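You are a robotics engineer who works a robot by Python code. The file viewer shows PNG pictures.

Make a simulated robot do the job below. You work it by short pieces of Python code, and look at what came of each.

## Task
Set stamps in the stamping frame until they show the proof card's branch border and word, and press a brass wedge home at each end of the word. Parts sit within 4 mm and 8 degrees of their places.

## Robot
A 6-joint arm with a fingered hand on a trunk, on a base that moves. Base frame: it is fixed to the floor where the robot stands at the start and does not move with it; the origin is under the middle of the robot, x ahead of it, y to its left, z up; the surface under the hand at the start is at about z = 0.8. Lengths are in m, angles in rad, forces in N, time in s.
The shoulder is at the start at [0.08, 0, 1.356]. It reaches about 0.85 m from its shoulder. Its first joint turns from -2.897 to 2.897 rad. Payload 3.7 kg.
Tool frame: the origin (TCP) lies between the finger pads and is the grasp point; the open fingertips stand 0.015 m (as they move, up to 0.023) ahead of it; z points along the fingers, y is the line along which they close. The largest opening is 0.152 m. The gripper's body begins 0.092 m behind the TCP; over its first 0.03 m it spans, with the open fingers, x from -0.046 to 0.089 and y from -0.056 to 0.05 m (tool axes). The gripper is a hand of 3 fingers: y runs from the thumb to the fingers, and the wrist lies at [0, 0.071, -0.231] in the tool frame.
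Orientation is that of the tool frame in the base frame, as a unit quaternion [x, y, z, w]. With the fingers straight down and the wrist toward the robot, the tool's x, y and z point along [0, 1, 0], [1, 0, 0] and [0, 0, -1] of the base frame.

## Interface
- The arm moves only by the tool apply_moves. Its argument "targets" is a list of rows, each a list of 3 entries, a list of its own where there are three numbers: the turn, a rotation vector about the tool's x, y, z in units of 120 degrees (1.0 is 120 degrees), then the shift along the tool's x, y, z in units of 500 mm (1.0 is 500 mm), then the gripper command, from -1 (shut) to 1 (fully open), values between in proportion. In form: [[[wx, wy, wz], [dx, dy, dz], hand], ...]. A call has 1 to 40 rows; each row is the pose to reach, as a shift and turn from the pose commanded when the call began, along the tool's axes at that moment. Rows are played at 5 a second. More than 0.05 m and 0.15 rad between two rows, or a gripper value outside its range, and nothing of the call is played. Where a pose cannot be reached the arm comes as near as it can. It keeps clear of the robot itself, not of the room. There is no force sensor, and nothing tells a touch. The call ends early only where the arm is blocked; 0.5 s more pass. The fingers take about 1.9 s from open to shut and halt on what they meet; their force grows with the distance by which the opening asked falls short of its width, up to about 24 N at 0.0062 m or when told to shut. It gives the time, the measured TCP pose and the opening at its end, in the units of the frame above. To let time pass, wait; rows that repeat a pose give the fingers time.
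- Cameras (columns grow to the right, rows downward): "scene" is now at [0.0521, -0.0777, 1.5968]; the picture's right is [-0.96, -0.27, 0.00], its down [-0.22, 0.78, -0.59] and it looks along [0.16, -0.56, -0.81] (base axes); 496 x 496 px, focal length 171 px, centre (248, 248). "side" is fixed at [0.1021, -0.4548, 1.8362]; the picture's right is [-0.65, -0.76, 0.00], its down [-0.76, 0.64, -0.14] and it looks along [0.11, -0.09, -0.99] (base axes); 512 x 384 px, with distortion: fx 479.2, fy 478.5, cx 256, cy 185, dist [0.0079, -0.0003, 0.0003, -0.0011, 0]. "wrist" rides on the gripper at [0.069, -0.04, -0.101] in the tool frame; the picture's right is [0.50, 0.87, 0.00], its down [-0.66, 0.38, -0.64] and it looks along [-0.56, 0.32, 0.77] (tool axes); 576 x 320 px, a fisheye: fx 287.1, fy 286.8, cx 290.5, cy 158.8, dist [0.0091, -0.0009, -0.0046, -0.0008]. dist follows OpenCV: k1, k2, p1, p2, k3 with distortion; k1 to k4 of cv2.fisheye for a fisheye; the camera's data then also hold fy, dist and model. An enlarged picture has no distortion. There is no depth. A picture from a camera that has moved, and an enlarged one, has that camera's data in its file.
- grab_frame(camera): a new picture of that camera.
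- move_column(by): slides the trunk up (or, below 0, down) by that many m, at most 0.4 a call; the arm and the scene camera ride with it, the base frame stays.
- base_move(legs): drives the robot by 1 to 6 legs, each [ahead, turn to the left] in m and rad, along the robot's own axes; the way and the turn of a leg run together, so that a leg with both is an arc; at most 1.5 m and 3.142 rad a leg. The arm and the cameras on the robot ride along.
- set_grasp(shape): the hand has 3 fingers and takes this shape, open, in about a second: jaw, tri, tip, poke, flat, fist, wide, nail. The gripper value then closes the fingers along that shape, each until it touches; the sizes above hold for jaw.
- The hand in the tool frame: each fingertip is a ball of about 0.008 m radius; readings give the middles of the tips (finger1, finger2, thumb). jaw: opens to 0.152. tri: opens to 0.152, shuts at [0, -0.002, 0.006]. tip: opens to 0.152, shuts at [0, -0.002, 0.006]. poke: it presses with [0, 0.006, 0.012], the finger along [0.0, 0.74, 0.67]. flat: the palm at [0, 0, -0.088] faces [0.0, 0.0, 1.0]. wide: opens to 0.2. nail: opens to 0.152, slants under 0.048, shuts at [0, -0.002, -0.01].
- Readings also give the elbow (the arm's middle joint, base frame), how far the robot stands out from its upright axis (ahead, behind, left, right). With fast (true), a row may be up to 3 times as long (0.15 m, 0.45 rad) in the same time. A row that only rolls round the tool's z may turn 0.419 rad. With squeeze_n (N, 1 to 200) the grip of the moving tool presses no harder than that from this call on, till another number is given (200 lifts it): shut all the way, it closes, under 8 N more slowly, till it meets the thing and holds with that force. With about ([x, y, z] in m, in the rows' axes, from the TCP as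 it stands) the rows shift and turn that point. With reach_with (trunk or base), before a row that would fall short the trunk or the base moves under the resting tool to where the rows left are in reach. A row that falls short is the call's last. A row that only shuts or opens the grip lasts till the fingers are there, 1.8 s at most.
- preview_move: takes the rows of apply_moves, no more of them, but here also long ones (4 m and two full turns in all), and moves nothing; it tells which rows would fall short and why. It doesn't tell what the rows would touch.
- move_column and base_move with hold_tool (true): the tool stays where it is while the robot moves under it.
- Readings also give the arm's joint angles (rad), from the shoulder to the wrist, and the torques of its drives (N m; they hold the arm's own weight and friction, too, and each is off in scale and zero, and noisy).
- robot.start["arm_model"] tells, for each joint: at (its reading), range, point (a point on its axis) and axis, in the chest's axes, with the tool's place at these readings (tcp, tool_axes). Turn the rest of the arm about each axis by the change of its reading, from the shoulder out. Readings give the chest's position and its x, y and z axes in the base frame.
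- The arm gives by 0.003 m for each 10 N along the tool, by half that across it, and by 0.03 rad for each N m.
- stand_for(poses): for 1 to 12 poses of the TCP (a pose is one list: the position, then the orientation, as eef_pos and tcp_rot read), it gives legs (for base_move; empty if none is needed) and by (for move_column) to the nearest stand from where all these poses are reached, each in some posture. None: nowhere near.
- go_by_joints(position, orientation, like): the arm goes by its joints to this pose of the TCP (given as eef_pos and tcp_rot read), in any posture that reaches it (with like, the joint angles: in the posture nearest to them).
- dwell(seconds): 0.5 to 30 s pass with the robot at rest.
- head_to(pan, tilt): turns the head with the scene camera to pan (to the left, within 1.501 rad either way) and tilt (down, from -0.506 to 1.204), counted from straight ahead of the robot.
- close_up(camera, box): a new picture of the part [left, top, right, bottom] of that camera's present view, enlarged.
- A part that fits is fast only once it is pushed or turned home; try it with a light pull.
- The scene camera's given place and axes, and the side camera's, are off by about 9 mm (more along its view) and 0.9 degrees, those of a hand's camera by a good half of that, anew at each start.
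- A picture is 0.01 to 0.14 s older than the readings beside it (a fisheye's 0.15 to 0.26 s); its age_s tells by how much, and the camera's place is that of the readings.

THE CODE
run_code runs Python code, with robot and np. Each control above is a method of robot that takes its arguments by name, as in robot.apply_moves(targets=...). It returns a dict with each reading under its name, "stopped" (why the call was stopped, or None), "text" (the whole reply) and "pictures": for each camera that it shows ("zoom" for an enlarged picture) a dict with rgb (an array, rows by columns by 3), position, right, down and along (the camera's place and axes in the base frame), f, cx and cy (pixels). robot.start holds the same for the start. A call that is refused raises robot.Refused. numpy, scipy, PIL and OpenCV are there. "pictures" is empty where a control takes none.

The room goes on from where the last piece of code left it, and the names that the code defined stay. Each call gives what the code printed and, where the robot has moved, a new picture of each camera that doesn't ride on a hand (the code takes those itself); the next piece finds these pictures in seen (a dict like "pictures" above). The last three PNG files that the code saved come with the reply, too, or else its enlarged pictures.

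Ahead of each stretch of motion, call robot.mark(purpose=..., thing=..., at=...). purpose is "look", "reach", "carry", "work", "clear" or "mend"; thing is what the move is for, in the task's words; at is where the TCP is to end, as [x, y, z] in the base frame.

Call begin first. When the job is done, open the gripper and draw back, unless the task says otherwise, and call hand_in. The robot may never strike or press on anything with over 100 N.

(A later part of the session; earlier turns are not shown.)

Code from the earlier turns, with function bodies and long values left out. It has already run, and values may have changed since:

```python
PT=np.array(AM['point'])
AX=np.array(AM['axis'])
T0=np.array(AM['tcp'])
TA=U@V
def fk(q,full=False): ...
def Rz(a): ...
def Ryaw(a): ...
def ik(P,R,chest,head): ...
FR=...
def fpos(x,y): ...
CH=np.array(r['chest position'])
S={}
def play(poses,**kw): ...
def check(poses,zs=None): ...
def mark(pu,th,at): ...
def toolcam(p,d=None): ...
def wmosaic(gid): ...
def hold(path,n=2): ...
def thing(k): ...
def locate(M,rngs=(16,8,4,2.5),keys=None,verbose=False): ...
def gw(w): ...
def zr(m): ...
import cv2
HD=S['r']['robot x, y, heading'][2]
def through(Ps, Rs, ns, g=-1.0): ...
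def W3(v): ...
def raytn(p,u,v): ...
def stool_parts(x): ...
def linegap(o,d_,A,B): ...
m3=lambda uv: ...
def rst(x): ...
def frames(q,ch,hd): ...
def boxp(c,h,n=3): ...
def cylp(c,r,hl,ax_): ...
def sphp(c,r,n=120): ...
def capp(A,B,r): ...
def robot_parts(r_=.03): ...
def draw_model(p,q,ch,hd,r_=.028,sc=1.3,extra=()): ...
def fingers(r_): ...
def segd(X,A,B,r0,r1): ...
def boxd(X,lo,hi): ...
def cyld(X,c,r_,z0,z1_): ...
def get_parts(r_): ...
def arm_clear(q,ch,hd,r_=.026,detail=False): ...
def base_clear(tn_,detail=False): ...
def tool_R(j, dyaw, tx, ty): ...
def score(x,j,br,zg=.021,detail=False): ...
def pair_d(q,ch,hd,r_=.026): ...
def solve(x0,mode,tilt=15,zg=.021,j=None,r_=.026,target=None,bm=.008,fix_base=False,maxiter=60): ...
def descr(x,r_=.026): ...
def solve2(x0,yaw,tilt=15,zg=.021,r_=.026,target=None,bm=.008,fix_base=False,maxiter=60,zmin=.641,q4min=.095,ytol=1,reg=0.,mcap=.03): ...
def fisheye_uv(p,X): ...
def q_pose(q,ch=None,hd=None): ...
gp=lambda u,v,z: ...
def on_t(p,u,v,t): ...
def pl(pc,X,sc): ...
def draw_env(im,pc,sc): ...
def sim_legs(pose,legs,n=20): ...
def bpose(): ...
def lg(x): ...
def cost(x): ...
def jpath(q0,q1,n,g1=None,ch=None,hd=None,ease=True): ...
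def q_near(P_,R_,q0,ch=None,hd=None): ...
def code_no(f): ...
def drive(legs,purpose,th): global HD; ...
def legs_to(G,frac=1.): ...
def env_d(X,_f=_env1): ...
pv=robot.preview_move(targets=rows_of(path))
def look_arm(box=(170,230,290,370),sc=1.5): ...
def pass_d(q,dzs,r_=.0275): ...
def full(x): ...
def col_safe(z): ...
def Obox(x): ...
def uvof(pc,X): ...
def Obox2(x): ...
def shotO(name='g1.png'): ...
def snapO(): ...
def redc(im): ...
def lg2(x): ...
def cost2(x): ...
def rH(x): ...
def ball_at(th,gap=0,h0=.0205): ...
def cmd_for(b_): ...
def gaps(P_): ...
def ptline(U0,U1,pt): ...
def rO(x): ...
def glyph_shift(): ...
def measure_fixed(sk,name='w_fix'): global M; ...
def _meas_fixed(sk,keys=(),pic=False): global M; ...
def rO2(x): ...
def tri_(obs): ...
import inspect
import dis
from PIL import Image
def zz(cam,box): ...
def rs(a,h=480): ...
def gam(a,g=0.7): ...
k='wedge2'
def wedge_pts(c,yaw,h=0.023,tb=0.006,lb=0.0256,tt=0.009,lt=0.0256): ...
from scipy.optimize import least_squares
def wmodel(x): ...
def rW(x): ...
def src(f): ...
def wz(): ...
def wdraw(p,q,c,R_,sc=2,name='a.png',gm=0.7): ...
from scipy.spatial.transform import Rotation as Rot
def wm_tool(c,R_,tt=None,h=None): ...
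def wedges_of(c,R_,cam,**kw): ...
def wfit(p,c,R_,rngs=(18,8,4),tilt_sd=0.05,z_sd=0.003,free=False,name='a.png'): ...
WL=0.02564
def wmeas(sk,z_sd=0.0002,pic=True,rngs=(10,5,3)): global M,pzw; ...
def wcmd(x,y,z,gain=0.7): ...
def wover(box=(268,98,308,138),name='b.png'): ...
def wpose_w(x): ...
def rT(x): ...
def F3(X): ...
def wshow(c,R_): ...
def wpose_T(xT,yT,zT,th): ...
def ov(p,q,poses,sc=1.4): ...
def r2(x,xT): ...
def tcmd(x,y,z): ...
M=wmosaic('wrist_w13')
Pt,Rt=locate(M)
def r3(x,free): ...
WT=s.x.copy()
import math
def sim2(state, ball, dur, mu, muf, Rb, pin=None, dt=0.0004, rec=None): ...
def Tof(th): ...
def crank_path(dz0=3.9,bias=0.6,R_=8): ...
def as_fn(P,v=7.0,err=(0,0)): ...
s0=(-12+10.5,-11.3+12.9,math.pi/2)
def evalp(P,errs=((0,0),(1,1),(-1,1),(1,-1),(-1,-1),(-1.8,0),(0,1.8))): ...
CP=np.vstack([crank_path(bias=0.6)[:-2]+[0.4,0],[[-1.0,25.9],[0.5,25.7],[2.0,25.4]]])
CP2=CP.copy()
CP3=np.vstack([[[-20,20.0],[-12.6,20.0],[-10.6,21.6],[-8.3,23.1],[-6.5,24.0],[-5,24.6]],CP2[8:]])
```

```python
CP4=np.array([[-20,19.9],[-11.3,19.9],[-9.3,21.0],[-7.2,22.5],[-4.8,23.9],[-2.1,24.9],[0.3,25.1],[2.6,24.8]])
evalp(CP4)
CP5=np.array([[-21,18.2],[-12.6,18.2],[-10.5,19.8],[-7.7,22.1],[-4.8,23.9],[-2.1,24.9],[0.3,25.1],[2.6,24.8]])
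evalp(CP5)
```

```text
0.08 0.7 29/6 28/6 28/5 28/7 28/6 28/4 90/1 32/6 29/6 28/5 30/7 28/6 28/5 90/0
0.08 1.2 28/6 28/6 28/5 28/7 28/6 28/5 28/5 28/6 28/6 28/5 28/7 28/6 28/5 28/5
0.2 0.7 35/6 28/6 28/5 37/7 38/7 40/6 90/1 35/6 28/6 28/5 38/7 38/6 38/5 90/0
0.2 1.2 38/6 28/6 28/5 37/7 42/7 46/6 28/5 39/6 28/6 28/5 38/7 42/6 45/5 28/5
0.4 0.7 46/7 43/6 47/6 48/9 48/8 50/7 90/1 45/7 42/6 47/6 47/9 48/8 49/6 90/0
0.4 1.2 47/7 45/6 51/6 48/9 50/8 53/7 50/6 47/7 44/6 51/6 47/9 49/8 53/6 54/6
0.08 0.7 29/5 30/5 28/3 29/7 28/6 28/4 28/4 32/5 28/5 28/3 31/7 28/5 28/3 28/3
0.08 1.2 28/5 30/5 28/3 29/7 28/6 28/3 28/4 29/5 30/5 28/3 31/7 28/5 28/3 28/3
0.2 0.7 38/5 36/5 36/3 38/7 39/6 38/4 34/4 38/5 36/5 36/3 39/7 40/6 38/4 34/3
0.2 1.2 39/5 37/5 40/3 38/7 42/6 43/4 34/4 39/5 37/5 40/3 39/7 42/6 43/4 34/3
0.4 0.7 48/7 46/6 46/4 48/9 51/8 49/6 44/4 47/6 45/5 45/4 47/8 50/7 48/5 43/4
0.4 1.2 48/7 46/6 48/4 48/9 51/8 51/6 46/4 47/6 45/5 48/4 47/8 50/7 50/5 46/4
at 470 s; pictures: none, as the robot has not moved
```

```python
f2=np.array([-0.866*0.018,0.5*0.018,0.0065])
rad=Rt@np.array([-0.866,0.5,0]); ax=np.cross([0,0,1],rad); ax/=np.linalg.norm(ax)
dR=Rot.from_rotvec(ax*np.radians(2.5)).as_matrix(); print((dR@rad)[2])
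def bcmd(x,y,z,dR=np.eye(3)):
    tgt=fpos(x/1000,y/1000)+[0,0,FR['zw']+z/1000]
    return S['Pc']+(tgt-dR@Rt@f2-Pt)
print(F3(Pt+Rt@f2))
Rn=dR@S['Rc']
Ps=[bcmd(23.8,-1,24.5),bcmd(39,-20.5,24,dR),bcmd(42,-22,19.6,dR)]
path=through(Ps,[S['Rc'],Rn,Rn],[2,5,3],g=gw(0.019)); path=[(p[0],p[1],gw(0.019)) for p in path]
assert check(path)
mark('mend',thing(k),Ps[-1])
play(hold(path,3))
pzw=wz(); M=wmosaic('wrist_w14'); Pt,Rt=locate(M)
print('finger2',np.round(F3(Pt+Rt@f2),1),'tips',np.round([F3(Pt+Rt@v) for v in S['tips']],1).tolist())
pv=zz('wrist',[220,60,380,220]); Image.fromarray(ov(pv,toolcam(pv),[wpose_T(*WT)],sc=1.6)).save('a.png')
```

```text
-0.04524958042615547
[23.3543 -0.4743 20.0465]
Traceback (most recent call last):
  File "code252", line 11, in <module>
    assert check(path)
           ~~~~~^^^^^^
  File "code17", line 12, in ik
    w=p+R@WT-SH; q1=-np.arctan2(w[1],w[0]); rho=np.hypot(w[0],w[1]); D=np.linalg.norm(w)
        ~^~~
ValueError: matmul: Input operand 1 has a mismatch in its core dimension 0, with gufunc signature (n?,k),(k,m?)->(n?,m?) (size 4 is different from 3)
at 470 s; pictures: none, as the robot has not moved
```

```python
WLY=WT.copy()
mine=set('WT WG WL W_ A_ B_ CP f2 r2 r3 s s0 za zb_ ax rad tc cW RW best ov F3 src wz zz rs gam ps pc_ pw_ zc zd ze oth o k Pg hd rg Ph path t_ b_ pz pcz im crop sv pf pf2 x0 so cov errT Pb pz2 q2 cT RT U c1 R1 pz3 c2 R2 c2b Pn Rn Pa Ra P_ w qw s_ a0 cw Rw c3 R3 apex bc dlt pz5 q5 pz6 q6 xT Ps free mu muf Rb sh e f T_ r_ dR fl sk f_ n'.split())
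def gl_names(code):
    s=set(i.argval for i in dis.get_instructions(code) if i.opname=='LOAD_GLOBAL')
    for c in code.co_consts:
        if hasattr(c,'co_code'): s|=gl_names(c)
    return s
for n_,v in list(globals().items()):
    if inspect.isfunction(v) and v.__code__.co_filename.startswith('code'):
        try: no=int(v.__code__.co_filename[4:])
        except: continue
        hit=gl_names(v.__code__)&mine
        if hit and no<228: print(n_,no,hit)
src(fk); src(ik)
print(robot.start['arm_model'])
```

```text
ik 17 {'WT'}
cres 19 {'src'}
frames 163 {'WT'}
score 166 {'WT'}
rH 202 {'tc'}
rO 210 {'tc'}
rO2 214 {'tc'}
rW 225 {'pcz'}
wz 227 {'zz'}
wdraw 227 {'gam'}
## fk (q, full=False)

np eye|self 3 () ->R np zeros|self 3 () ->t build_list ->pts build_list ->axs 
range 7 () get_iter to L3 ->i 
i 2 bool(==) to L2 to L1 
AX i [] np linalg norm|self AX i [] () / ->a, pts append|self R PT i [] @ t + () ; axs append|self R, a @ () ; 
Rot from_rotvec|self a, q i [] Q0 i [] - * () as_matrix|self () ->Ri 
t, R PT i [] Ri PT i [] @ - @ + ->t, R Ri @ ->R to L1 
end_for ; 
full to_bool to L4 R T0 @ t + R TA @ np array|self pts () np array|self axs () build_tupl ret 
R T0 @ t + R TA @ build_tupl ret 
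## ik (P, R, chest, head)

Rz head () ->Rb, Rb T np asarray|self P () chest - @ ->p, Rb T R @ ->R 
p, R WT @ + SH - ->w np arctan2|self w 1 [] w 0 [] () neg ->q1 np hypot|self w 0 [] w 1 [] () ->rho np linalg norm|self w () ->D 
D, D * L1 L1 * - L2 L2 * - 2 L1 * L2 * / ->c 
abs c () 1 bool(>) to L1 build_list ret 
build_list ->out 
(1, -1) get_iter extended_a to L6 ->sg 
sg np arccos|self c () * ->e, e a2 a1 - - ->q4 np arctan2|self rho, w 2 [] neg () np arctan2|self L2 np sin|self e () * L1 L2 np cos|self e () * + () - ->th, th a1 - ->q2 
Rz q1 neg () Ry q2 q4 + neg () @ T R @ RT0 T @ ->M 
(1, -1) get_iter extended_a to L5 ->s2 
s2 np arccos|self np clip|self M (2, 2) [] -1 1 () () * ->b np arctan2|self s2 M (1, 2) [] * s2 M (0, 2) [] * () ->al np arctan2|self s2 M (2, 1) [] * s2 neg M (2, 0) [] * () ->ga 
np array|self q1 q2 0 q4 al neg b neg ga neg build_list () ->q 
np minimum|self q RNG None None build_slic 0 build_tupl [] - RNG None None build_slic 1 build_tupl [] q - () ->m 9 m 2 []= 
m min|self () 0 bool(>) to L4 to L3 
chest, Rb SH Rz q1 neg () np array|self L1 np sin|self th () * 0 L1 neg np cos|self th () * build_list () @ + @ + ->el out append|self q m min|self () el D build_tupl () ; extended_a to L3 
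end_for ; extended_a to L2 
end_for ; 
out ret 
{'at': [0.56933, 1.35455, 0.0, 0.03997, -0.38746, -1.98217, -0.61732], 'range': [[-2.86234, 2.86234], [-1.15192, 2.16421], [0.0, 0.0], [0.03491, 2.56563], [-2.86234, 2.86234], [-2.00713, 0.95993], [-3.00197, 3.00197]], 'point': [[0.0799, 0.0002, 0.0983], [0.0799, 0.0002, 0.0001], [0.1642, -0.0537, -0.0219], [0.3671, -0.1836, -0.0389], [0.4313, -0.2247, -0.0881], [0.5789, -0.3191, -0.1193], [0.5338, -0.3191, -0.1729]], 'axis': [[0.0, -0.0001, -1.0], [-0.539, -0.8423, 0.0001], [0.0, 0.0, 0.0], [-0.539, -0.8423, 0.0001], [0.8292, -0.5307, -0.1753], [-0.4432, -0.8155, 0.3721], [-0.6437, 0.0006, -0.7653]], 'slides': [False, False, False, False, False, False, False], 'tcp': [0.5079, -0.319, -0.3498], 'tool_axes': [[0.0002, 1.0, 0.0006], [1.0, -0.0002, -0.0011], [-0.0011, 0.0006, -1.0]]}
at 470 s; pictures: none, as the robot has not moved
```

```python
A__=np.zeros((3,3)); b__=np.zeros(3)
for i in (4,5,6):
    a_=np.array(AX[i])/np.linalg.norm(AX[i]); Pm=np.eye(3)-np.outer(a_,a_); A__+=Pm; b__+=Pm@np.array(PT[i])
wc=np.linalg.solve(A__,b__); WT=np.array(TA).T@(wc-np.array(T0)); print(WT)
print([ (np.round(o[0],3),round(o[1],3)) for o in ik(S['P'],S['R'],CH,HD)], S['q'])
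print(check(path))
```

```text
[ 0.      0.0707 -0.2306]
[(array([-0.039,  0.404,  0.   ,  1.292,  0.413, -1.113,  2.488]), np.float64(0.514))] [-0.037  0.398  0.     1.302  0.414 -1.117  2.487]
rows 10 margin 0.508 q4 1.31 elbow z 1.073 step 0.02
True
at 470 s; pictures: none, as the robot has not moved
```

```python
mark('mend',thing(k),Ps[-1])
play(hold(path,3))
pzw=wz(); M=wmosaic('wrist_w14'); Pt,Rt=locate(M)
print('finger2',np.round(F3(Pt+Rt@f2),1),'tips',np.round([F3(Pt+Rt@v) for v in S['tips']],1).tolist())
pv=zz('wrist',[220,60,380,220]); Image.fromarray(ov(pv,toolcam(pv),[wpose_T(*WLY)],sc=1.6)).save('a.png')
```

```text
t 472.4 P [ 0.2734 -0.5932  0.8518] err mm [-1.1 -1.   1.6] rot err deg [ 0.14 -0.15 -0.19] q [ 0.019  0.347  0.     1.381  0.431 -1.127  2.421] zs 1.3826 w 0.0188 tip r [18.4 18.1 19. ] z [5.6 6.6 6.1]
locate 42 of 44 rms 0.59 sd mm [0.07 0.08 0.11]
finger2 [ 41.9 -22.1  20.3] tips [[73.6, -23.4, 22.3], [41.6, -21.8, 20.2], [57.9, 5.3, 22.1]]
at 472 s; pictures: scene, side, a.png
```

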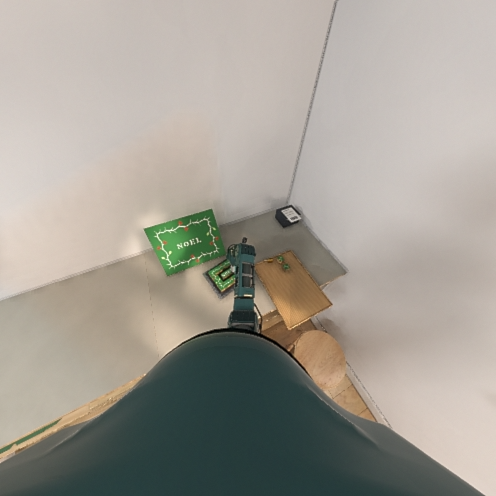

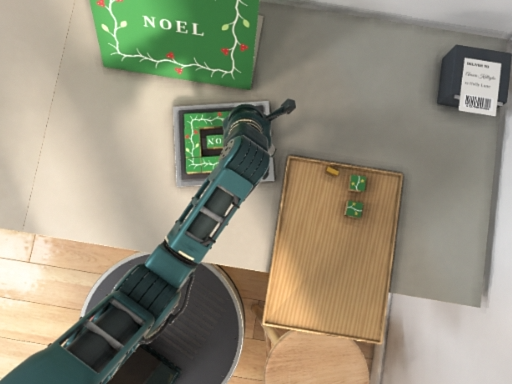

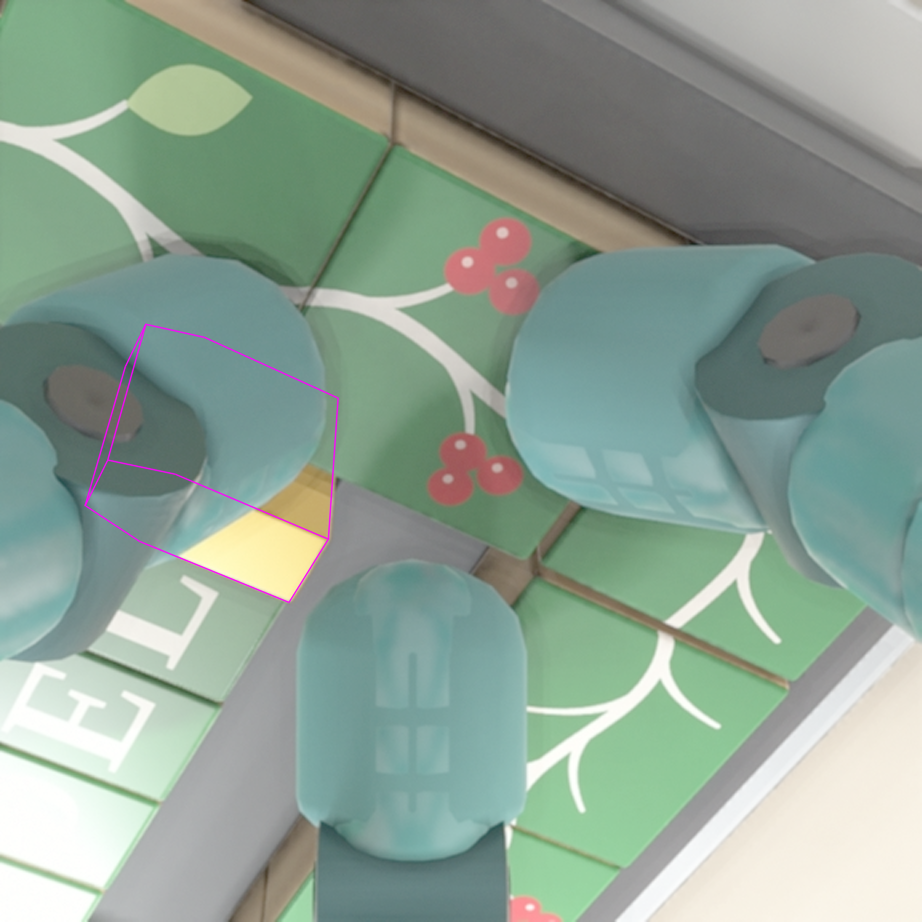

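```python
pts=[(-19.5,18.6),(-12.3,18.5),(-10.3,20.4),(-7.6,22.7),(-4.8,24.6),(-2.1,25.6),(0.3,25.8),(2.3,25.4),(-3.5,26.0)]
Ps=[bcmd(41.7,y,z) for y,z in pts]
path=through(Ps,[S['Rc']]*len(Ps),[2,4,2,2,2,2,1,2,3],g=gw(0.019)); path=[(p[0],p[1],gw(0.019)) for p in path]
mark('mend',thing(k),Ps[-1])
play(hold(path,3))
pzw=wz(); M=wmosaic('wrist_w15'); Pt,Rt=locate(M)
print('finger2',np.round(F3(Pt+Rt@f2),1))
pv=zz('wrist',[220,60,380,220]); Image.fromarray(ov(pv,toolcam(pv),[wpose_T(39.2,4.8,20.7,31)],sc=1.6)).save('a.png')
```

```text
t 477.5 P [ 0.287  -0.6032  0.8565] err mm [-2.6 -0.1  0.5] rot err deg [ 0.25 -0.1  -0.24] q [-0.007  0.394  0.     1.321  0.419 -1.11   2.443] zs 1.3826 w 0.0191 tip r [18.4 19.5 19. ] z [5.6 7.3 6.1]
locate 38 of 40 rms 0.56 sd mm [0.08 0.08 0.13]
finger2 [41.9 -4.  25.1]
at 478 s; pictures: scene, side, a.png
```

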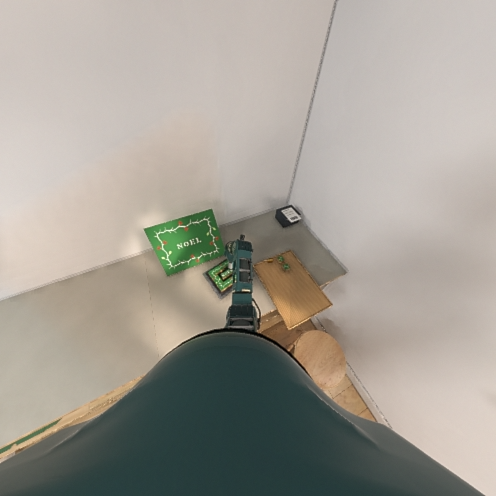

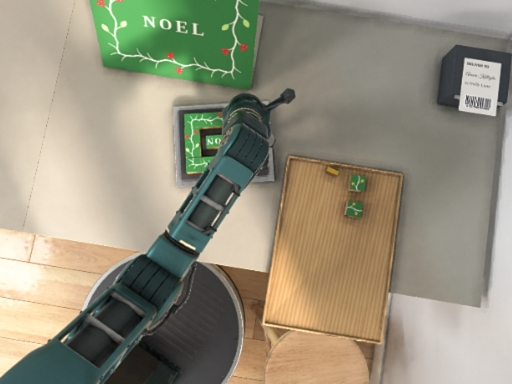

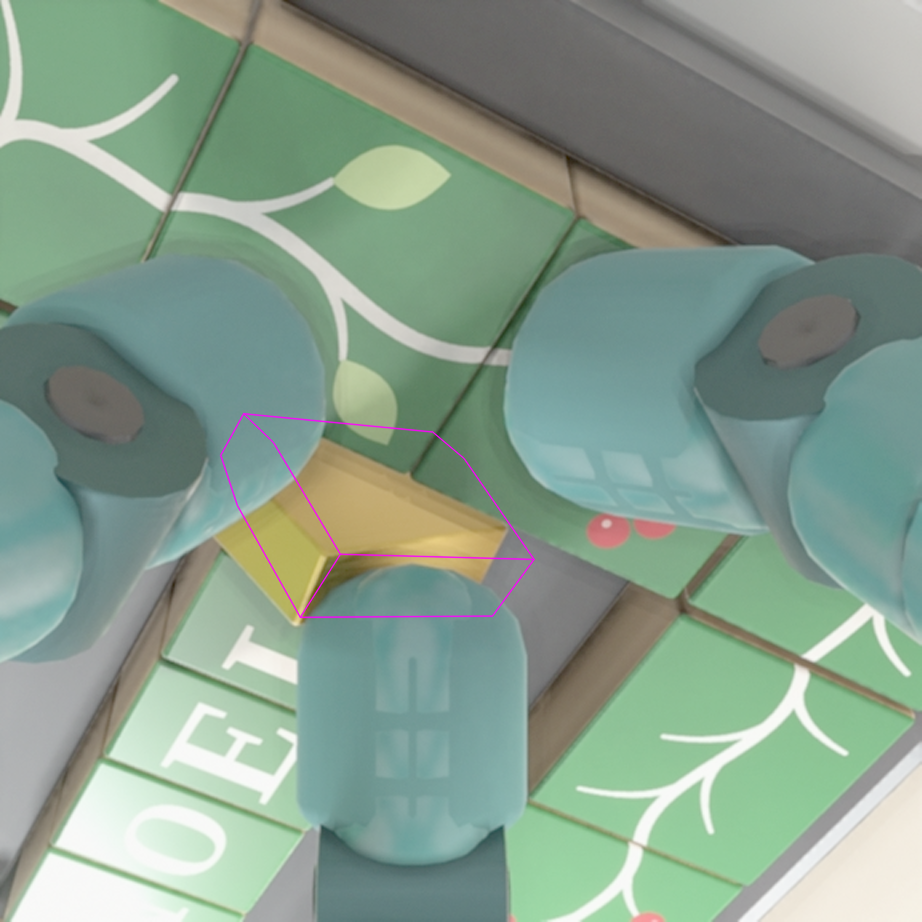

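```python
qv=toolcam(pv)
def wpose_T2(x):
    Rw=Rz(FR['yaw']+np.pi)@Rot.from_rotvec([0,np.radians(x[4]),np.radians(x[5])]).as_matrix()@Rot.from_rotvec([-np.radians(x[3]),0,0]).as_matrix()
    Tw=fpos(x[0]/1000,x[1]/1000)+[0,0,FR['zw']+x[2]/1000]
    cw=Tw+Rw@np.array([0,WL/2,0]); return Rt.T@(cw-Pt),Rt.T@Rw
def r4(x):
    c,R_=wpose_T2(x); T3=wm_tool(c,R_)
    t,kn,b=[uvof(qv,a)*1.6 for a in T3]
    return np.r_[t[0]-(325,556),t[1]-(297,627),t[3]-(508,529),ptline(t[1],kn[1],np.array([214,539.])),ptline(t[3],t[2],np.array([484,583.])),ptline(t[0],kn[0],np.array([268,501.]))*.5,(F3(Pt+Rt@T3[2][2:].mean(0))[2]+11.3)*3,x[4]*.5,x[5]*.5]
s=least_squares(r4,[39.2,5,22,42,0,0]); print(np.round(s.x,2),np.round(s.fun,1)); WX=s.x.copy(); wshow(*wpose_T2(WX))
Image.fromarray(ov(pv,qv,[wpose_T2(WX)],sc=1.6)).save('a.png')
print(np.round([F3(Pt+Rt@v) for v in S['tips']],1).tolist())
```

```text
[38.6   5.42 21.43 38.63 -5.    7.51] [ 0.3  0.1 -0.9  0.8  0.7  0.1 -0.2 -0.9 -1.3 -0.2 -2.5  3.8]
top [[42.9, 6.0, 21.1], [34.3, 4.9, 21.8], [35.6, -15.1, 5.8], [44.1, -14.0, 5.0]]
knee [[40.5, 15.6, 9.0], [32.0, 14.4, 9.7], [33.2, -5.5, -6.3], [41.8, -4.4, -7.1]]
foot [[38.2, 19.1, 4.5], [32.6, 18.3, 4.9], [33.8, -1.6, -11.1], [39.4, -0.9, -11.6]]
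[[73.5, -5.2, 27.2], [40.8, -5.2, 24.2], [57.8, 23.4, 26.9]]
at 478 s; pictures: a.png
```

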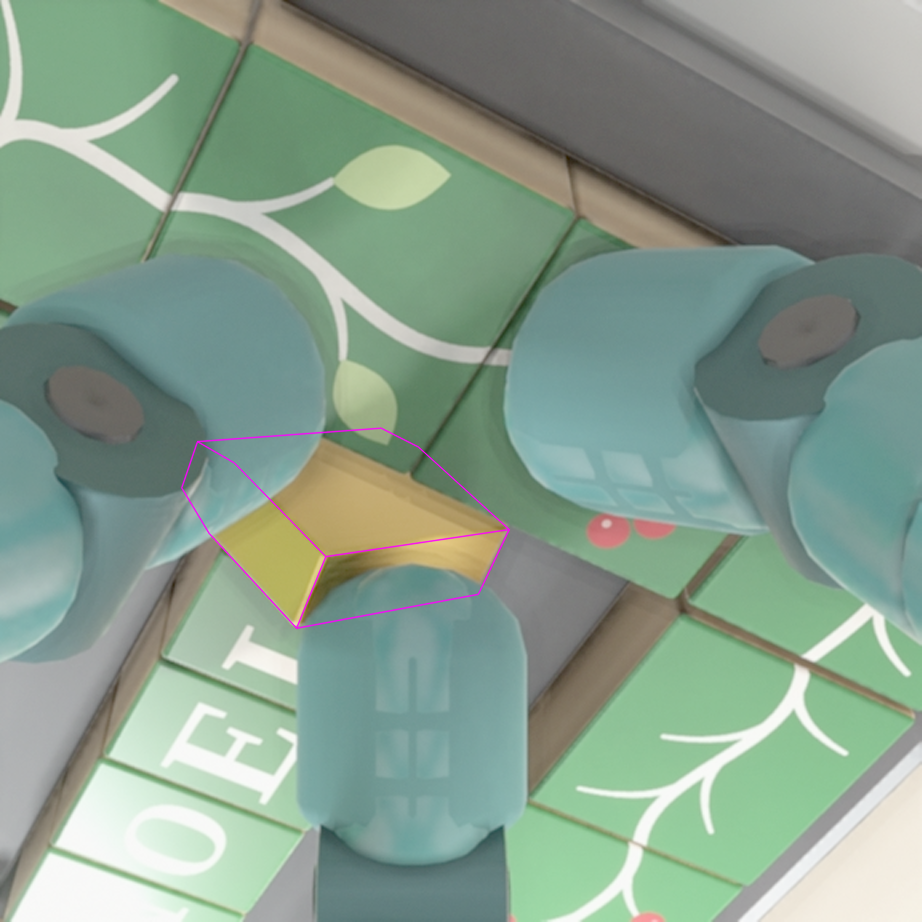

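```python
print(np.round(F3(Pt),1))
def Rrel(a):   # commanded orientation whose true one is vertical, turned a deg from the frame axes
    Rg=Ryaw(FR['yaw']-np.pi/2+np.radians(a)); return Rg@Rt.T@S['Rc']
Rn=Rrel(4.0); Rm=Rot.from_rotvec(Rot.from_matrix(Rn@S['Rc'].T).as_rotvec()*0.5).as_matrix()@S['Rc']
print(np.degrees(Rot.from_matrix(Rn@S['Rc'].T).as_rotvec()))
t0_=F3(Pt)
Ps=[tcmd(53,t0_[1]-1.2,t0_[2]+0.3),tcmd(41.5,5.0,31),tcmd(38.2,12.2,26.7)]
path=through(Ps,[S['Rc'],Rm,Rn],[2,3,4],g=gw(0.019)); path=[(p[0],p[1],gw(0.019)) for p in path]
eR=Rt@S['Rc'].T
for p in path:
    Pp=p[0]+(Pt-S['Pc']); Rp=eR@p[1]
    V=[]
    for v in S['tips']:
        X=Pp+Rp@v; c,R_=wpose_T2(WX); l=(Rt@R_).T@(X-(Pt+Rt@c))*1000
        V.append(round(float(np.linalg.norm(np.maximum([abs(l[0])-4.5,abs(l[1])-12.9,l[2]],0))-8),1))
    print(np.round(F3(Pp),1),V)
```

```text
[57.5  4.3 32.4]
[2.6859 0.2148 6.1083]
[55.5  3.5 32.7] [22.8, 1.4, 13.5]
[53.   3.1 32.7] [20.6, 1.3, 11.8]
[49.1  3.  32.5] [17.1, 1.4, 9.6]
[44.5  3.6 31.8] [12.7, 2.8, 8.3]
[41.5  5.  31. ] [9.4, 4.0, 8.7]
[40.2  6.8 30.2] [7.4, 4.1, 9.6]
[39.1  8.6 29.2] [5.6, 4.2, 10.3]
[38.4 10.4 28. ] [4.3, 4.2, 10.9]
[38.2 12.2 26.7] [3.8, 4.0, 11.5]
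at 478 s; pictures: none, as the robot has not moved
```

```python
mark('mend',thing(k),Ps[-1])
play(hold(path,3))
pzw=wz(); M=wmosaic('wrist_w16'); Pt,Rt=locate(M)
c3,R3=wfit(pzw,*wpose_T2(WX),rngs=(14,8,4,3),tilt_sd=0.05,z_sd=0.0005); wshow(c3,R3)
print('tcp',np.round(F3(Pt),1),'tips',np.round([F3(Pt+Rt@v) for v in S['tips']],1).tolist())
zc_=zz('wrist',[220,60,380,220]); Image.fromarray(rs(gam(zc_['rgb'],0.6),900)).save('b.png')
```

```text
t 480.5 P [ 0.3069 -0.5937  0.8504] err mm [-0.6 -1.4  0.2] rot err deg [0.06 0.18 0.1 ] q [-0.037  0.429  0.     1.251  0.466 -1.148  2.368] zs 1.3826 w 0.0182 tip r [18.4 17.2 19. ] z [5.6 6.9 6.1]
locate 34 of 35 rms 0.67 sd mm [0.07 0.06 0.12]
wedge in hand mm [-0.34 18.4  12.82] tilt deg [-1.2  37.74] yaw -178.28 n 104 med 0.4 sd [0.32 0.11 0.34] [0.43 0.27 0.71] 
top [[42.8, 5.2, 21.9], [34.1, 4.8, 21.8], [35.0, -14.4, 4.9], [43.7, -14.1, 5.0]]
knee [[42.4, 15.5, 10.1], [33.8, 15.1, 10.1], [34.7, -4.1, -6.8], [43.3, -3.8, -6.8]]
foot [[40.8, 19.4, 5.6], [35.1, 19.1, 5.6], [36.0, -0.1, -11.3], [41.7, 0.1, -11.3]]
tcp [37.9 13.7 26.2] tips [[54.6, 5.9, 20.7], [24.0, 3.6, 19.3], [35.9, 32.7, 20.1]]
at 481 s; pictures: scene, side, a.png, b.png
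```

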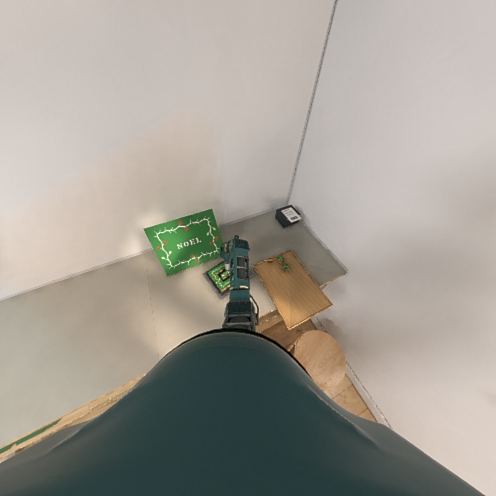

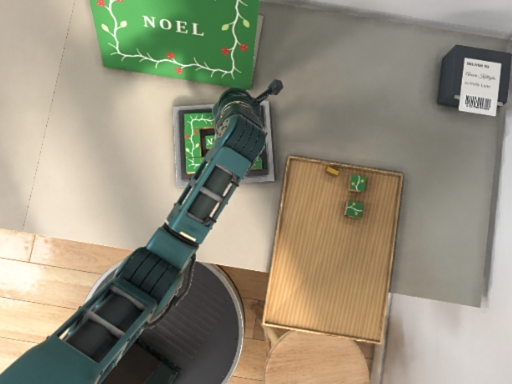

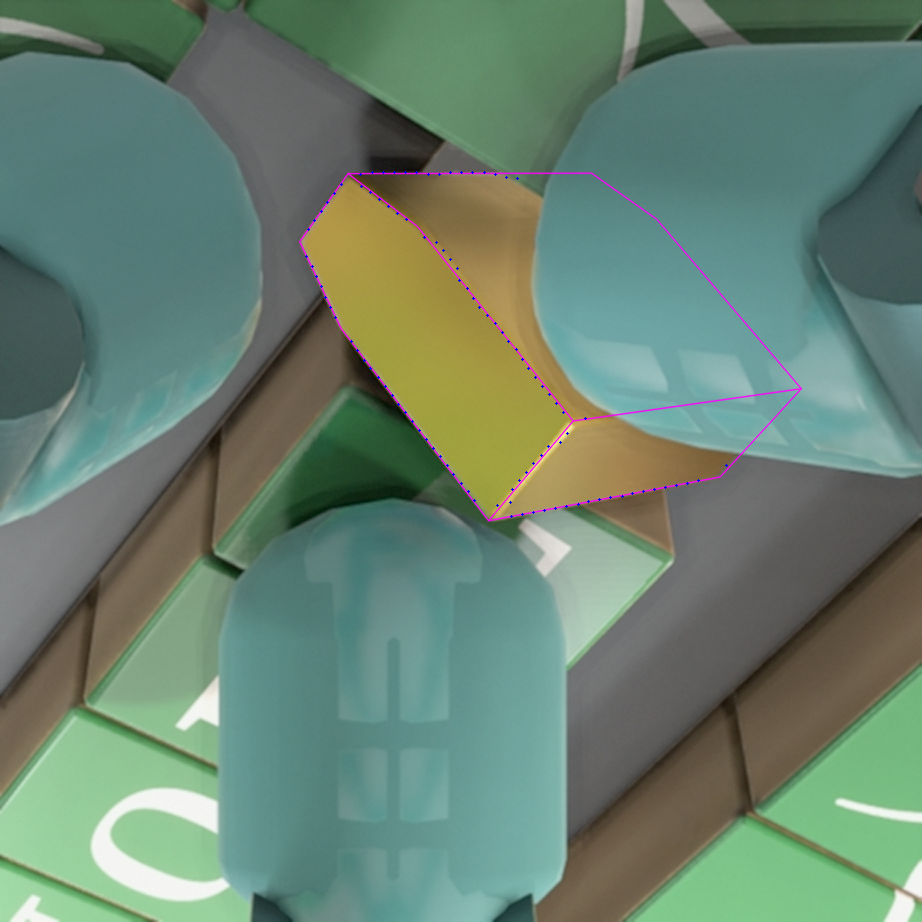

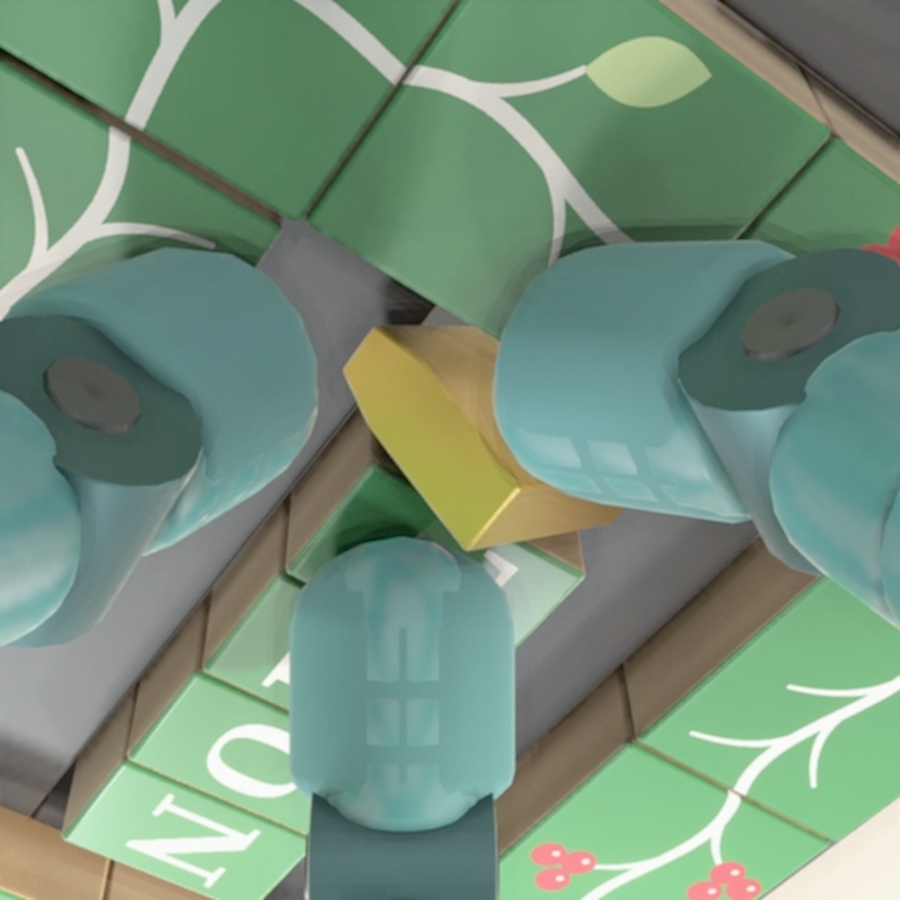

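```python
cW,RW=Pt+Rt@c3,Rt@R3
Pa=tcmd(38.3,11.7,26.7)
mark('mend',thing(k),Pa)
play(hold([(p[0],p[1],gw(0.0152)) for p in through([Pa],[S['Rc']],[3])],3))
pzw=wz(); M=wmosaic('wrist_w17'); Pt,Rt=locate(M)
c3,R3=wfit(pzw,Rt.T@(cW-Pt),Rt.T@RW,rngs=(14,8,4,3),tilt_sd=0.05,z_sd=0.0005); wshow(c3,R3)
print('tcp',np.round(F3(Pt),1),'tips',np.round([F3(Pt+Rt@v) for v in S['tips']],1).tolist())
```

```text
t 481.9 P [ 0.3042 -0.5926  0.8518] err mm [-1.4 -1.1  1.1] rot err deg [0.06 0.18 0.1 ] q [-0.033  0.424  0.     1.264  0.468 -1.157  2.367] zs 1.3826 w 0.0153 tip r [15.9 15.1 15.7] z [6.7 6.  6.3]
locate 34 of 35 rms 0.64 sd mm [0.07 0.06 0.11]
wedge in hand mm [-0.88 15.7  13.39] tilt deg [-1.06 37.38] yaw -178.48 n 73 med 0.18 sd [0.43 0.16 0.49] [0.62 0.35 0.83] 
top [[43.0, 5.3, 22.1], [34.4, 4.9, 22.1], [35.4, -14.4, 5.3], [44.0, -14.0, 5.4]]
knee [[42.6, 15.5, 10.3], [34.0, 15.1, 10.3], [35.0, -4.2, -6.5], [43.6, -3.9, -6.4]]
foot [[41.0, 19.4, 5.8], [35.3, 19.1, 5.7], [36.3, -0.3, -11.0], [42.0, -0.0, -11.0]]
tcp [38.9 11.2 27.1] tips [[53.2, 4.1, 20.5], [26.8, 2.2, 21.1], [37.8, 26.8, 20.9]]
at 482 s; pictures: scene, side, a.png
```

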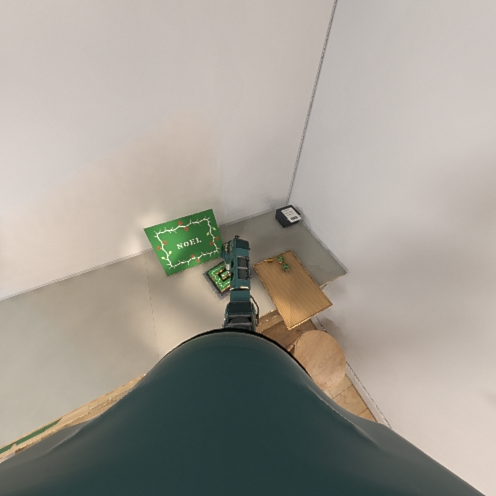

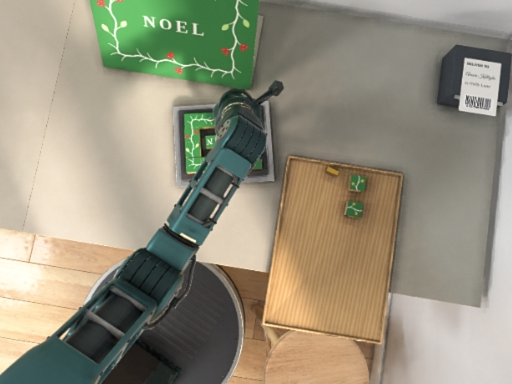

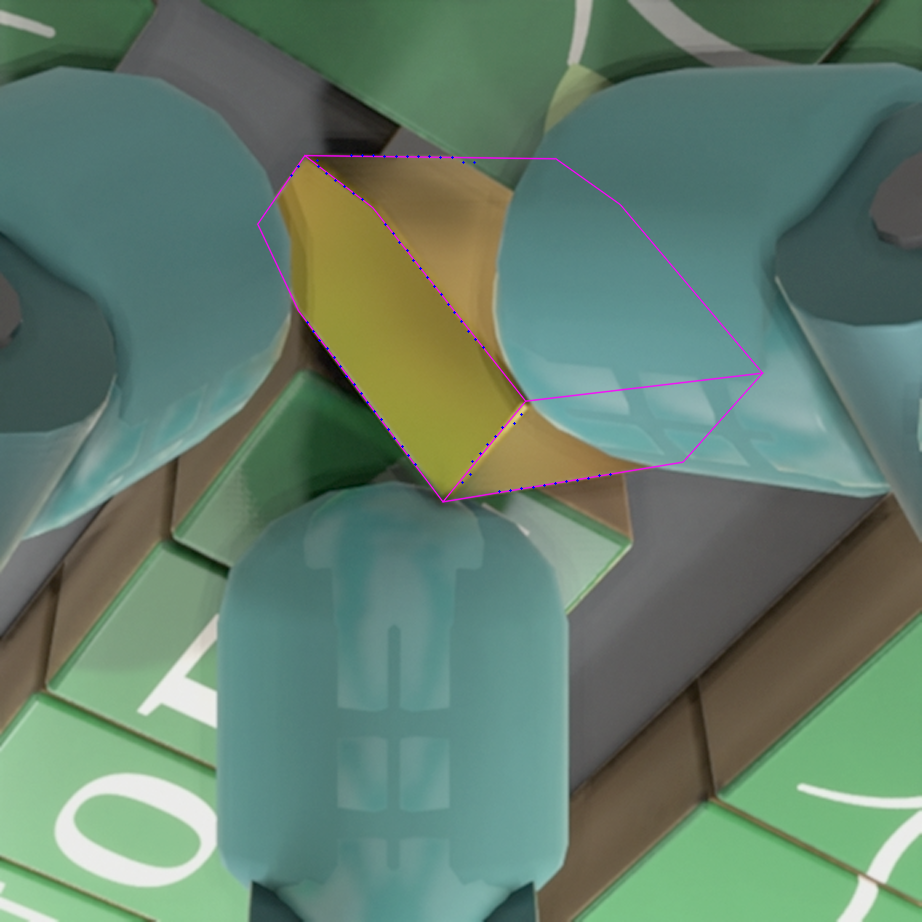

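```python
cW,RW=Pt+Rt@c3,Rt@R3
mark('mend',thing(k),S['Pc'])
GP_=gw(0.009)
play([(S['Pc'],S['Rc'],GP_)]*3,squeeze_n=4)
pzw=wz(); M=wmosaic('wrist_w18'); Pt,Rt=locate(M)
c3,R3=wfit(pzw,Rt.T@(cW-Pt),Rt.T@RW,rngs=(14,8,4,3),tilt_sd=0.05,z_sd=0.0005); wshow(c3,R3)
print('tcp',np.round(F3(Pt),1),'tips',np.round([F3(Pt+Rt@v) for v in S['tips']],1).tolist())
```

```text
t 483.1 P [ 0.3042 -0.5925  0.8519] err mm [-1.4 -1.   1.2] rot err deg [0.06 0.18 0.1 ] q [-0.033  0.424  0.     1.264  0.468 -1.157  2.367] zs 1.3826 w 0.012 tip r [12.8 11.3  9.4] z [4.8 5.2 4.2]
locate 36 of 37 rms 0.64 sd mm [0.07 0.06 0.09]
wedge in hand mm [-1.44 15.44 13.5 ] tilt deg [-1.44 36.22] yaw -173.49 n 39 med 0.42 sd [0.39 0.16 0.5 ] [1.   0.4  0.93] 
top [[43.8, 5.5, 21.5], [35.2, 5.9, 22.0], [33.4, -13.9, 5.8], [42.0, -14.3, 5.3]]
knee [[43.5, 15.4, 9.5], [34.9, 15.7, 10.0], [33.1, -4.1, -6.2], [41.7, -4.4, -6.7]]
foot [[41.9, 19.2, 4.9], [36.2, 19.5, 5.2], [34.5, -0.3, -11.0], [40.2, -0.6, -11.3]]
tcp [38.9 11.3 27.2] tips [[50.6, 6.1, 22.4], [29.6, 4.9, 22.0], [38.1, 20.6, 23.0]]
at 483 s; pictures: scene, side, a.png
```

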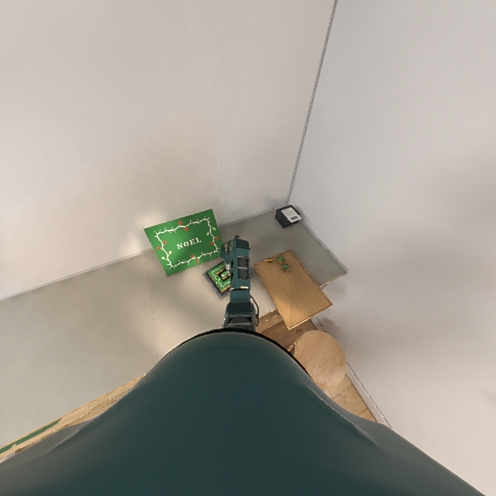

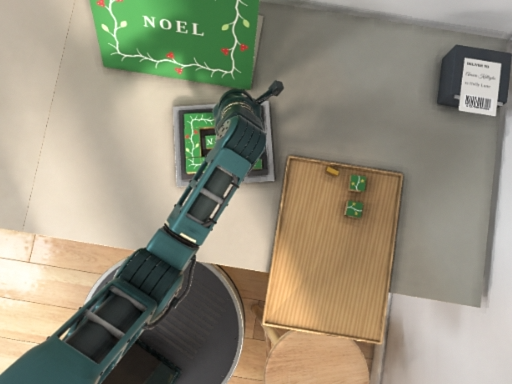

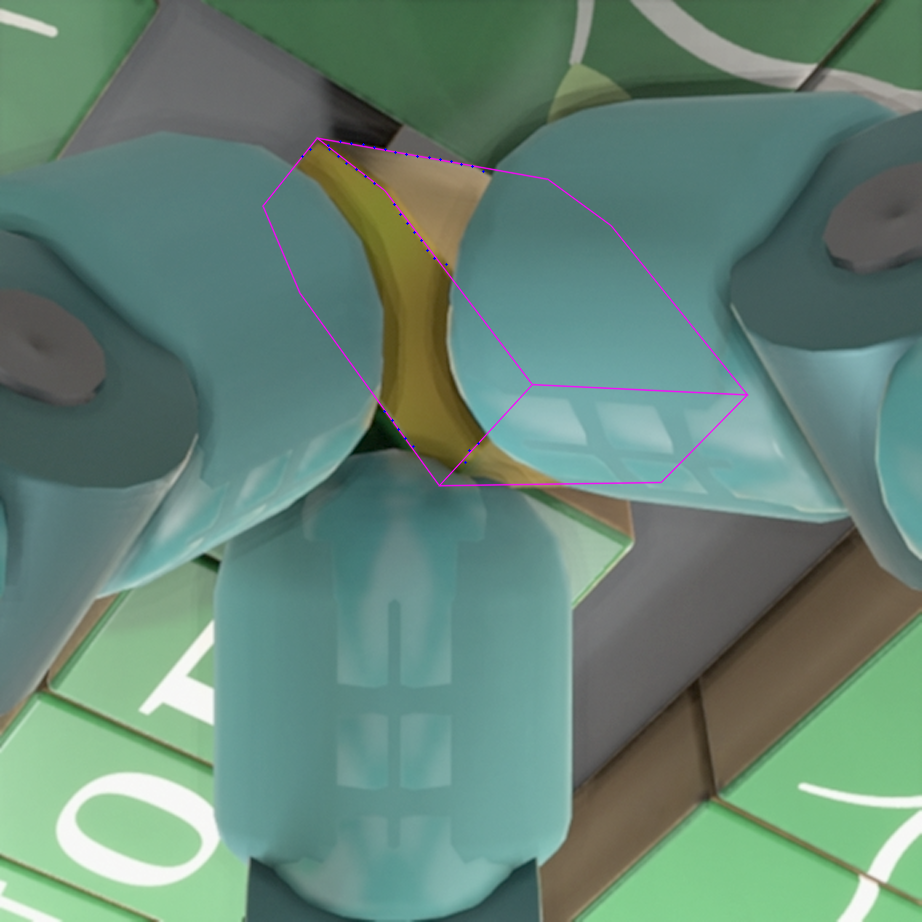

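```python
def st_from_T(y,z,th):
    a=math.radians(th); c,s=math.cos(a),math.sin(a); return (y-(c*12.9-s*10.5),z-(s*12.9+c*10.5),a)
T39=Tof(39); print(T39)
def run_pin(P,mu,tau,err=(0,0),v=10,rec=None):
    f,T_=as_fn(np.array(P,float),v=v)
    def pin(t):
        y,z=f(t); u=min(1,t/0.5); return (y+err[0]*u,z+err[1]*u),(12.9,10.5),tau
    return sim2(st_from_T(*T39,39),None,T_+0.4,mu,1,8,pin=pin,rec=rec)
RP=[T39,(9,22.3),(13.5,22.5),(18.5,22.0)]
RP2=RP+[(22,21.2),(24.5,20.6),(21,20.6),(13.3,20.6)]
for P in (RP,RP2):
    for mu in (0.1,0.22,0.4):
        print(mu,[ (tau,[run_pin(P,mu,tau,e)[1][0::3] for e in ((0,0),(0,.6),(0,-.6))]) for tau in (0.3,3,10,35)])
```

```text
[ 5.701  22.0337]
0.1 [(0.3, [(3.0, 0.7), (6.5, 0.3), (-0.1, 1.1)]), (3, [(5.1, 1.1), (7.6, 0.6), (2.1, 1.5)]), (10, [(8.3, 1.7), (10.0, 1.1), (6.2, 2.3)]), (35, [(13.7, 3.0), (16.0, 2.8), (11.4, 3.4)])]
0.22 [(0.3, [(5.5, 1.2), (7.2, 0.5), (3.5, 1.8)]), (3, [(7.1, 1.5), (7.4, 0.6), (5.6, 2.2)]), (10, [(7.7, 1.6), (9.1, 0.9), (7.2, 2.5)]), (35, [(12.2, 2.7), (14.7, 2.4), (9.6, 3.1)])]
0.4 [(0.3, [(6.9, 1.5), (7.2, 0.5), (6.5, 2.4)]), (3, [(7.1, 1.5), (7.4, 0.6), (6.7, 2.4)]), (10, [(7.5, 1.6), (8.2, 0.8), (7.2, 2.5)]), (35, [(10.2, 2.4), (13.2, 2.1), (9.0, 2.9)])]
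0.1 [(0.3, [(9.9, 2.6), (11.0, 1.8), (1.6, 3.5)]), (3, [(7.5, 2.6), (8.1, 1.5), (8.2, 3.7)]), (10, [(3.4, 2.6), (3.5, 1.5), (5.5, 3.6)]), (35, [(8.6, 3.2), (10.4, 2.8), (8.2, 3.9)])]
0.22 [(0.3, [(15.4, 3.4), (16.0, 2.5), (15.0, 4.3)]), (3, [(13.6, 3.1), (13.8, 2.2), (13.5, 4.0)]), (10, [(7.3, 2.6), (5.3, 1.6), (8.6, 3.8)]), (35, [(9.2, 3.4), (10.4, 3.0), (8.6, 4.1)])]
0.4 [(0.3, [(20.2, 4.3), (21.0, 3.5), (20.2, 5.3)]), (3, [(20.0, 4.3), (22.2, 3.9), (20.0, 5.3)]), (10, [(17.7, 3.9), (15.4, 2.5), (18.8, 5.1)]), (35, [(10.1, 4.0), (10.6, 3.3), (9.3, 4.6)])]
at 483 s; pictures: none, as the robot has not moved
```

```python
def run_pin2(P,mu,tau,err=(0,0),v=15,rel=True):
    f,T_=as_fn(np.array(P,float),v=v)
    def pin(t):
        if t>T_+0.3: return None
        y,z=f(t); u=min(1,t/0.5); return (y+err[0]*u,z+err[1]*u),(12.9,10.5),tau
    return sim2(st_from_T(*T39,39),None,T_+(0.8 if rel else 0.29),mu,1,8,pin=pin)
def arc(By,als,Rr=33.9): return [(By+Rr*math.sin(math.radians(a)),Rr*math.cos(math.radians(a))) for a in als]
LP=[T39,(5,29),(0,35),(-17,35.5),(-18,33.2)]+arc(-20,(10,20,30,40,47),33.2)+[(8.5,20.8),(13.6,20.8)]
print(np.round(LP,1).tolist())
for mu in (0.1,0.22,0.4):
    for tau in (0.3,3,10,35):
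        print(mu,tau,[run_pin2(LP,mu,tau,e)[1] for e in ((0,0),(0,.7),(0,-.7),(-.7,0),(.7,0))])
```

```text
[[5.7, 22.0], [5.0, 29.0], [0.0, 35.0], [-17.0, 35.5], [-18.0, 33.2], [-14.2, 32.7], [-8.6, 31.2], [-3.4, 28.8], [1.3, 25.4], [4.3, 22.6], [8.5, 20.8], [13.6, 20.8]]
0.1 0.3 [(-0.0, np.float64(12.7), np.float64(10.7), 1.9), (0.0, np.float64(13.0), np.float64(10.7), 0.9), (-28.6, np.float64(17.8), np.float64(8.0), 3.1), (-28.6, np.float64(17.8), np.float64(8.0), 2.0), (0.0, np.float64(12.6), np.float64(10.7), 1.9)]
0.1 3 [(0.0, np.float64(12.7), np.float64(10.7), 0.8), (-0.0, np.float64(12.5), np.float64(10.7), 0.9), (-28.6, np.float64(17.8), np.float64(8.0), 1.1), (-28.6, np.float64(17.8), np.float64(8.0), 0.5), (-0.0, np.float64(12.4), np.float64(10.7), 0.8)]
0.1 10 [(0.0, np.float64(12.8), np.float64(10.7), 1.2), (-0.0, np.float64(12.4), np.float64(10.7), 1.2), (-28.6, np.float64(17.8), np.float64(8.0), 1.1), (-28.6, np.float64(17.8), np.float64(8.0), 0.8), (0.0, np.float64(12.5), np.float64(10.7), 1.2)]
0.1 35 [(-0.0, np.float64(12.6), np.float64(10.7), 2.8), (28.6, np.float64(4.8), np.float64(20.3), 3.0), (-0.0, np.float64(12.6), np.float64(10.7), 2.4), (-0.0, np.float64(12.7), np.float64(10.7), 2.8), (-0.0, np.float64(12.8), np.float64(10.7), 2.8)]
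0.22 0.3 [(0.0, np.float64(13.0), np.float64(10.7), 2.5), (-0.0, np.float64(13.0), np.float64(10.7), 1.3), (-28.6, np.float64(17.8), np.float64(8.0), 3.6), (-28.7, np.float64(17.8), np.float64(8.0), 2.5), (0.0, np.float64(12.5), np.float64(10.7), 2.4)]
0.22 3 [(-0.0, np.float64(13.0), np.float64(10.7), 0.7), (0.0, np.float64(12.5), np.float64(10.7), 0.8), (-28.6, np.float64(17.8), np.float64(8.0), 1.4), (-28.7, np.float64(17.8), np.float64(8.0), 0.5), (0.0, np.float64(12.4), np.float64(10.7), 0.8)]
0.22 10 [(-0.0, np.float64(13.0), np.float64(10.7), 1.1), (-0.0, np.float64(13.1), np.float64(10.7), 1.1), (-28.6, np.float64(17.8), np.float64(8.0), 1.4), (-28.7, np.float64(17.8), np.float64(8.0), 0.5), (-0.0, np.float64(12.4), np.float64(10.7), 1.1)]
0.22 35 [(0.0, np.float64(13.3), np.float64(10.7), 2.3), (28.6, np.float64(4.8), np.float64(20.3), 2.8), (0.0, np.float64(12.9), np.float64(10.7), 2.0), (-28.7, np.float64(17.8), np.float64(8.0), 2.3), (0.0, np.float64(12.5), np.float64(10.7), 2.3)]
0.4 0.3 [(0.0, np.float64(12.8), np.float64(10.7), 3.3), (0.0, np.float64(12.9), np.float64(10.7), 2.1), (-29.5, np.float64(17.4), np.float64(7.8), 4.4), (-30.0, np.float64(17.2), np.float64(7.7), 3.3), (-0.0, np.float64(12.8), np.float64(10.7), 3.2)]
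0.4 3 [(0.0, np.float64(13.2), np.float64(10.7), 0.6), (-0.0, np.float64(12.9), np.float64(10.7), 0.7), (-29.5, np.float64(17.4), np.float64(7.8), 1.4), (-29.9, np.float64(17.2), np.float64(7.7), 0.5), (0.0, np.float64(12.4), np.float64(10.7), 0.7)]
0.4 10 [(0.0, np.float64(13.1), np.float64(10.7), 0.9), (0.0, np.float64(12.9), np.float64(10.7), 1.0), (-29.5, np.float64(17.4), np.float64(7.8), 1.4), (-29.7, np.float64(17.3), np.float64(7.8), 0.5), (-0.0, np.float64(12.7), np.float64(10.7), 0.9)]
0.4 35 [(-0.0, np.float64(13.1), np.float64(10.7), 1.8), (29.1, np.float64(5.0), np.float64(20.4), 2.3), (-29.3, np.float64(17.5), np.float64(7.8), 1.4), (-29.5, np.float64(17.4), np.float64(7.8), 1.4), (0.0, np.float64(12.8), np.float64(10.7), 1.8)]
at 483 s; pictures: none, as the robot has not moved
```

```python
TT=Rt.T@(fpos(0.0395,0.0057)+[0,0,FR['zw']+0.0218]-Pt); print(TT)
def Tcmd(x,y,z,dR=np.eye(3)):
    return S['Pc']+(fpos(x/1000,y/1000)+[0,0,FR['zw']+z/1000]-dR@Rt@TT-Pt)
Ps=[Tcmd(39.6,5.3,28),Tcmd(39.8,0,35.8),Tcmd(40,-16.5,36.5)]
path=through(Ps,[S['Rc']]*3,[4,4,6],g=GP_)
print(set(round(p[2],4) for p in path),GP_)
mark('mend',thing(k),Ps[-1])
play(hold(path,3))
pzw=wz(); M=wmosaic('wrist_w19'); Pt,Rt=locate(M)
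Tn=F3(Pt+Rt@TT); print('T',np.round(Tn,1),'tips',np.round([F3(Pt+Rt@v) for v in S['tips']],1).tolist())
Image.fromarray(np.hstack([ov(pzw,toolcam(pzw),[wpose_T2([*Tn,51,0,-2])],sc=1.5),cv2.resize(gam(pzw['rgb'],.5),None,fx=1.5,fy=1.5,interpolation=cv2.INTER_CUBIC)])).save('a.png')
```

```text
[0.0002 0.0056 0.0054]
{-0.8816} -0.881578947368421
t 486.6 P [ 0.2857 -0.5803  0.8668] err mm [-1.8 -1.7  1.4] rot err deg [0.06 0.18 0.1 ] q [ 0.     0.368  0.     1.41   0.468 -1.253  2.381] zs 1.3826 w 0.0092 tip r [12.6 12.8 12.7] z [6.2 6.3 6.3]
locate 40 of 40 rms 0.49 sd mm [0.06 0.08 0.08]
T [ 40.1 -16.7  36.7] tips [[50.8, -16.7, 36.0], [28.5, -17.9, 35.8], [38.5, 1.5, 35.9]]
at 487 s; pictures: scene, side, a.png
```

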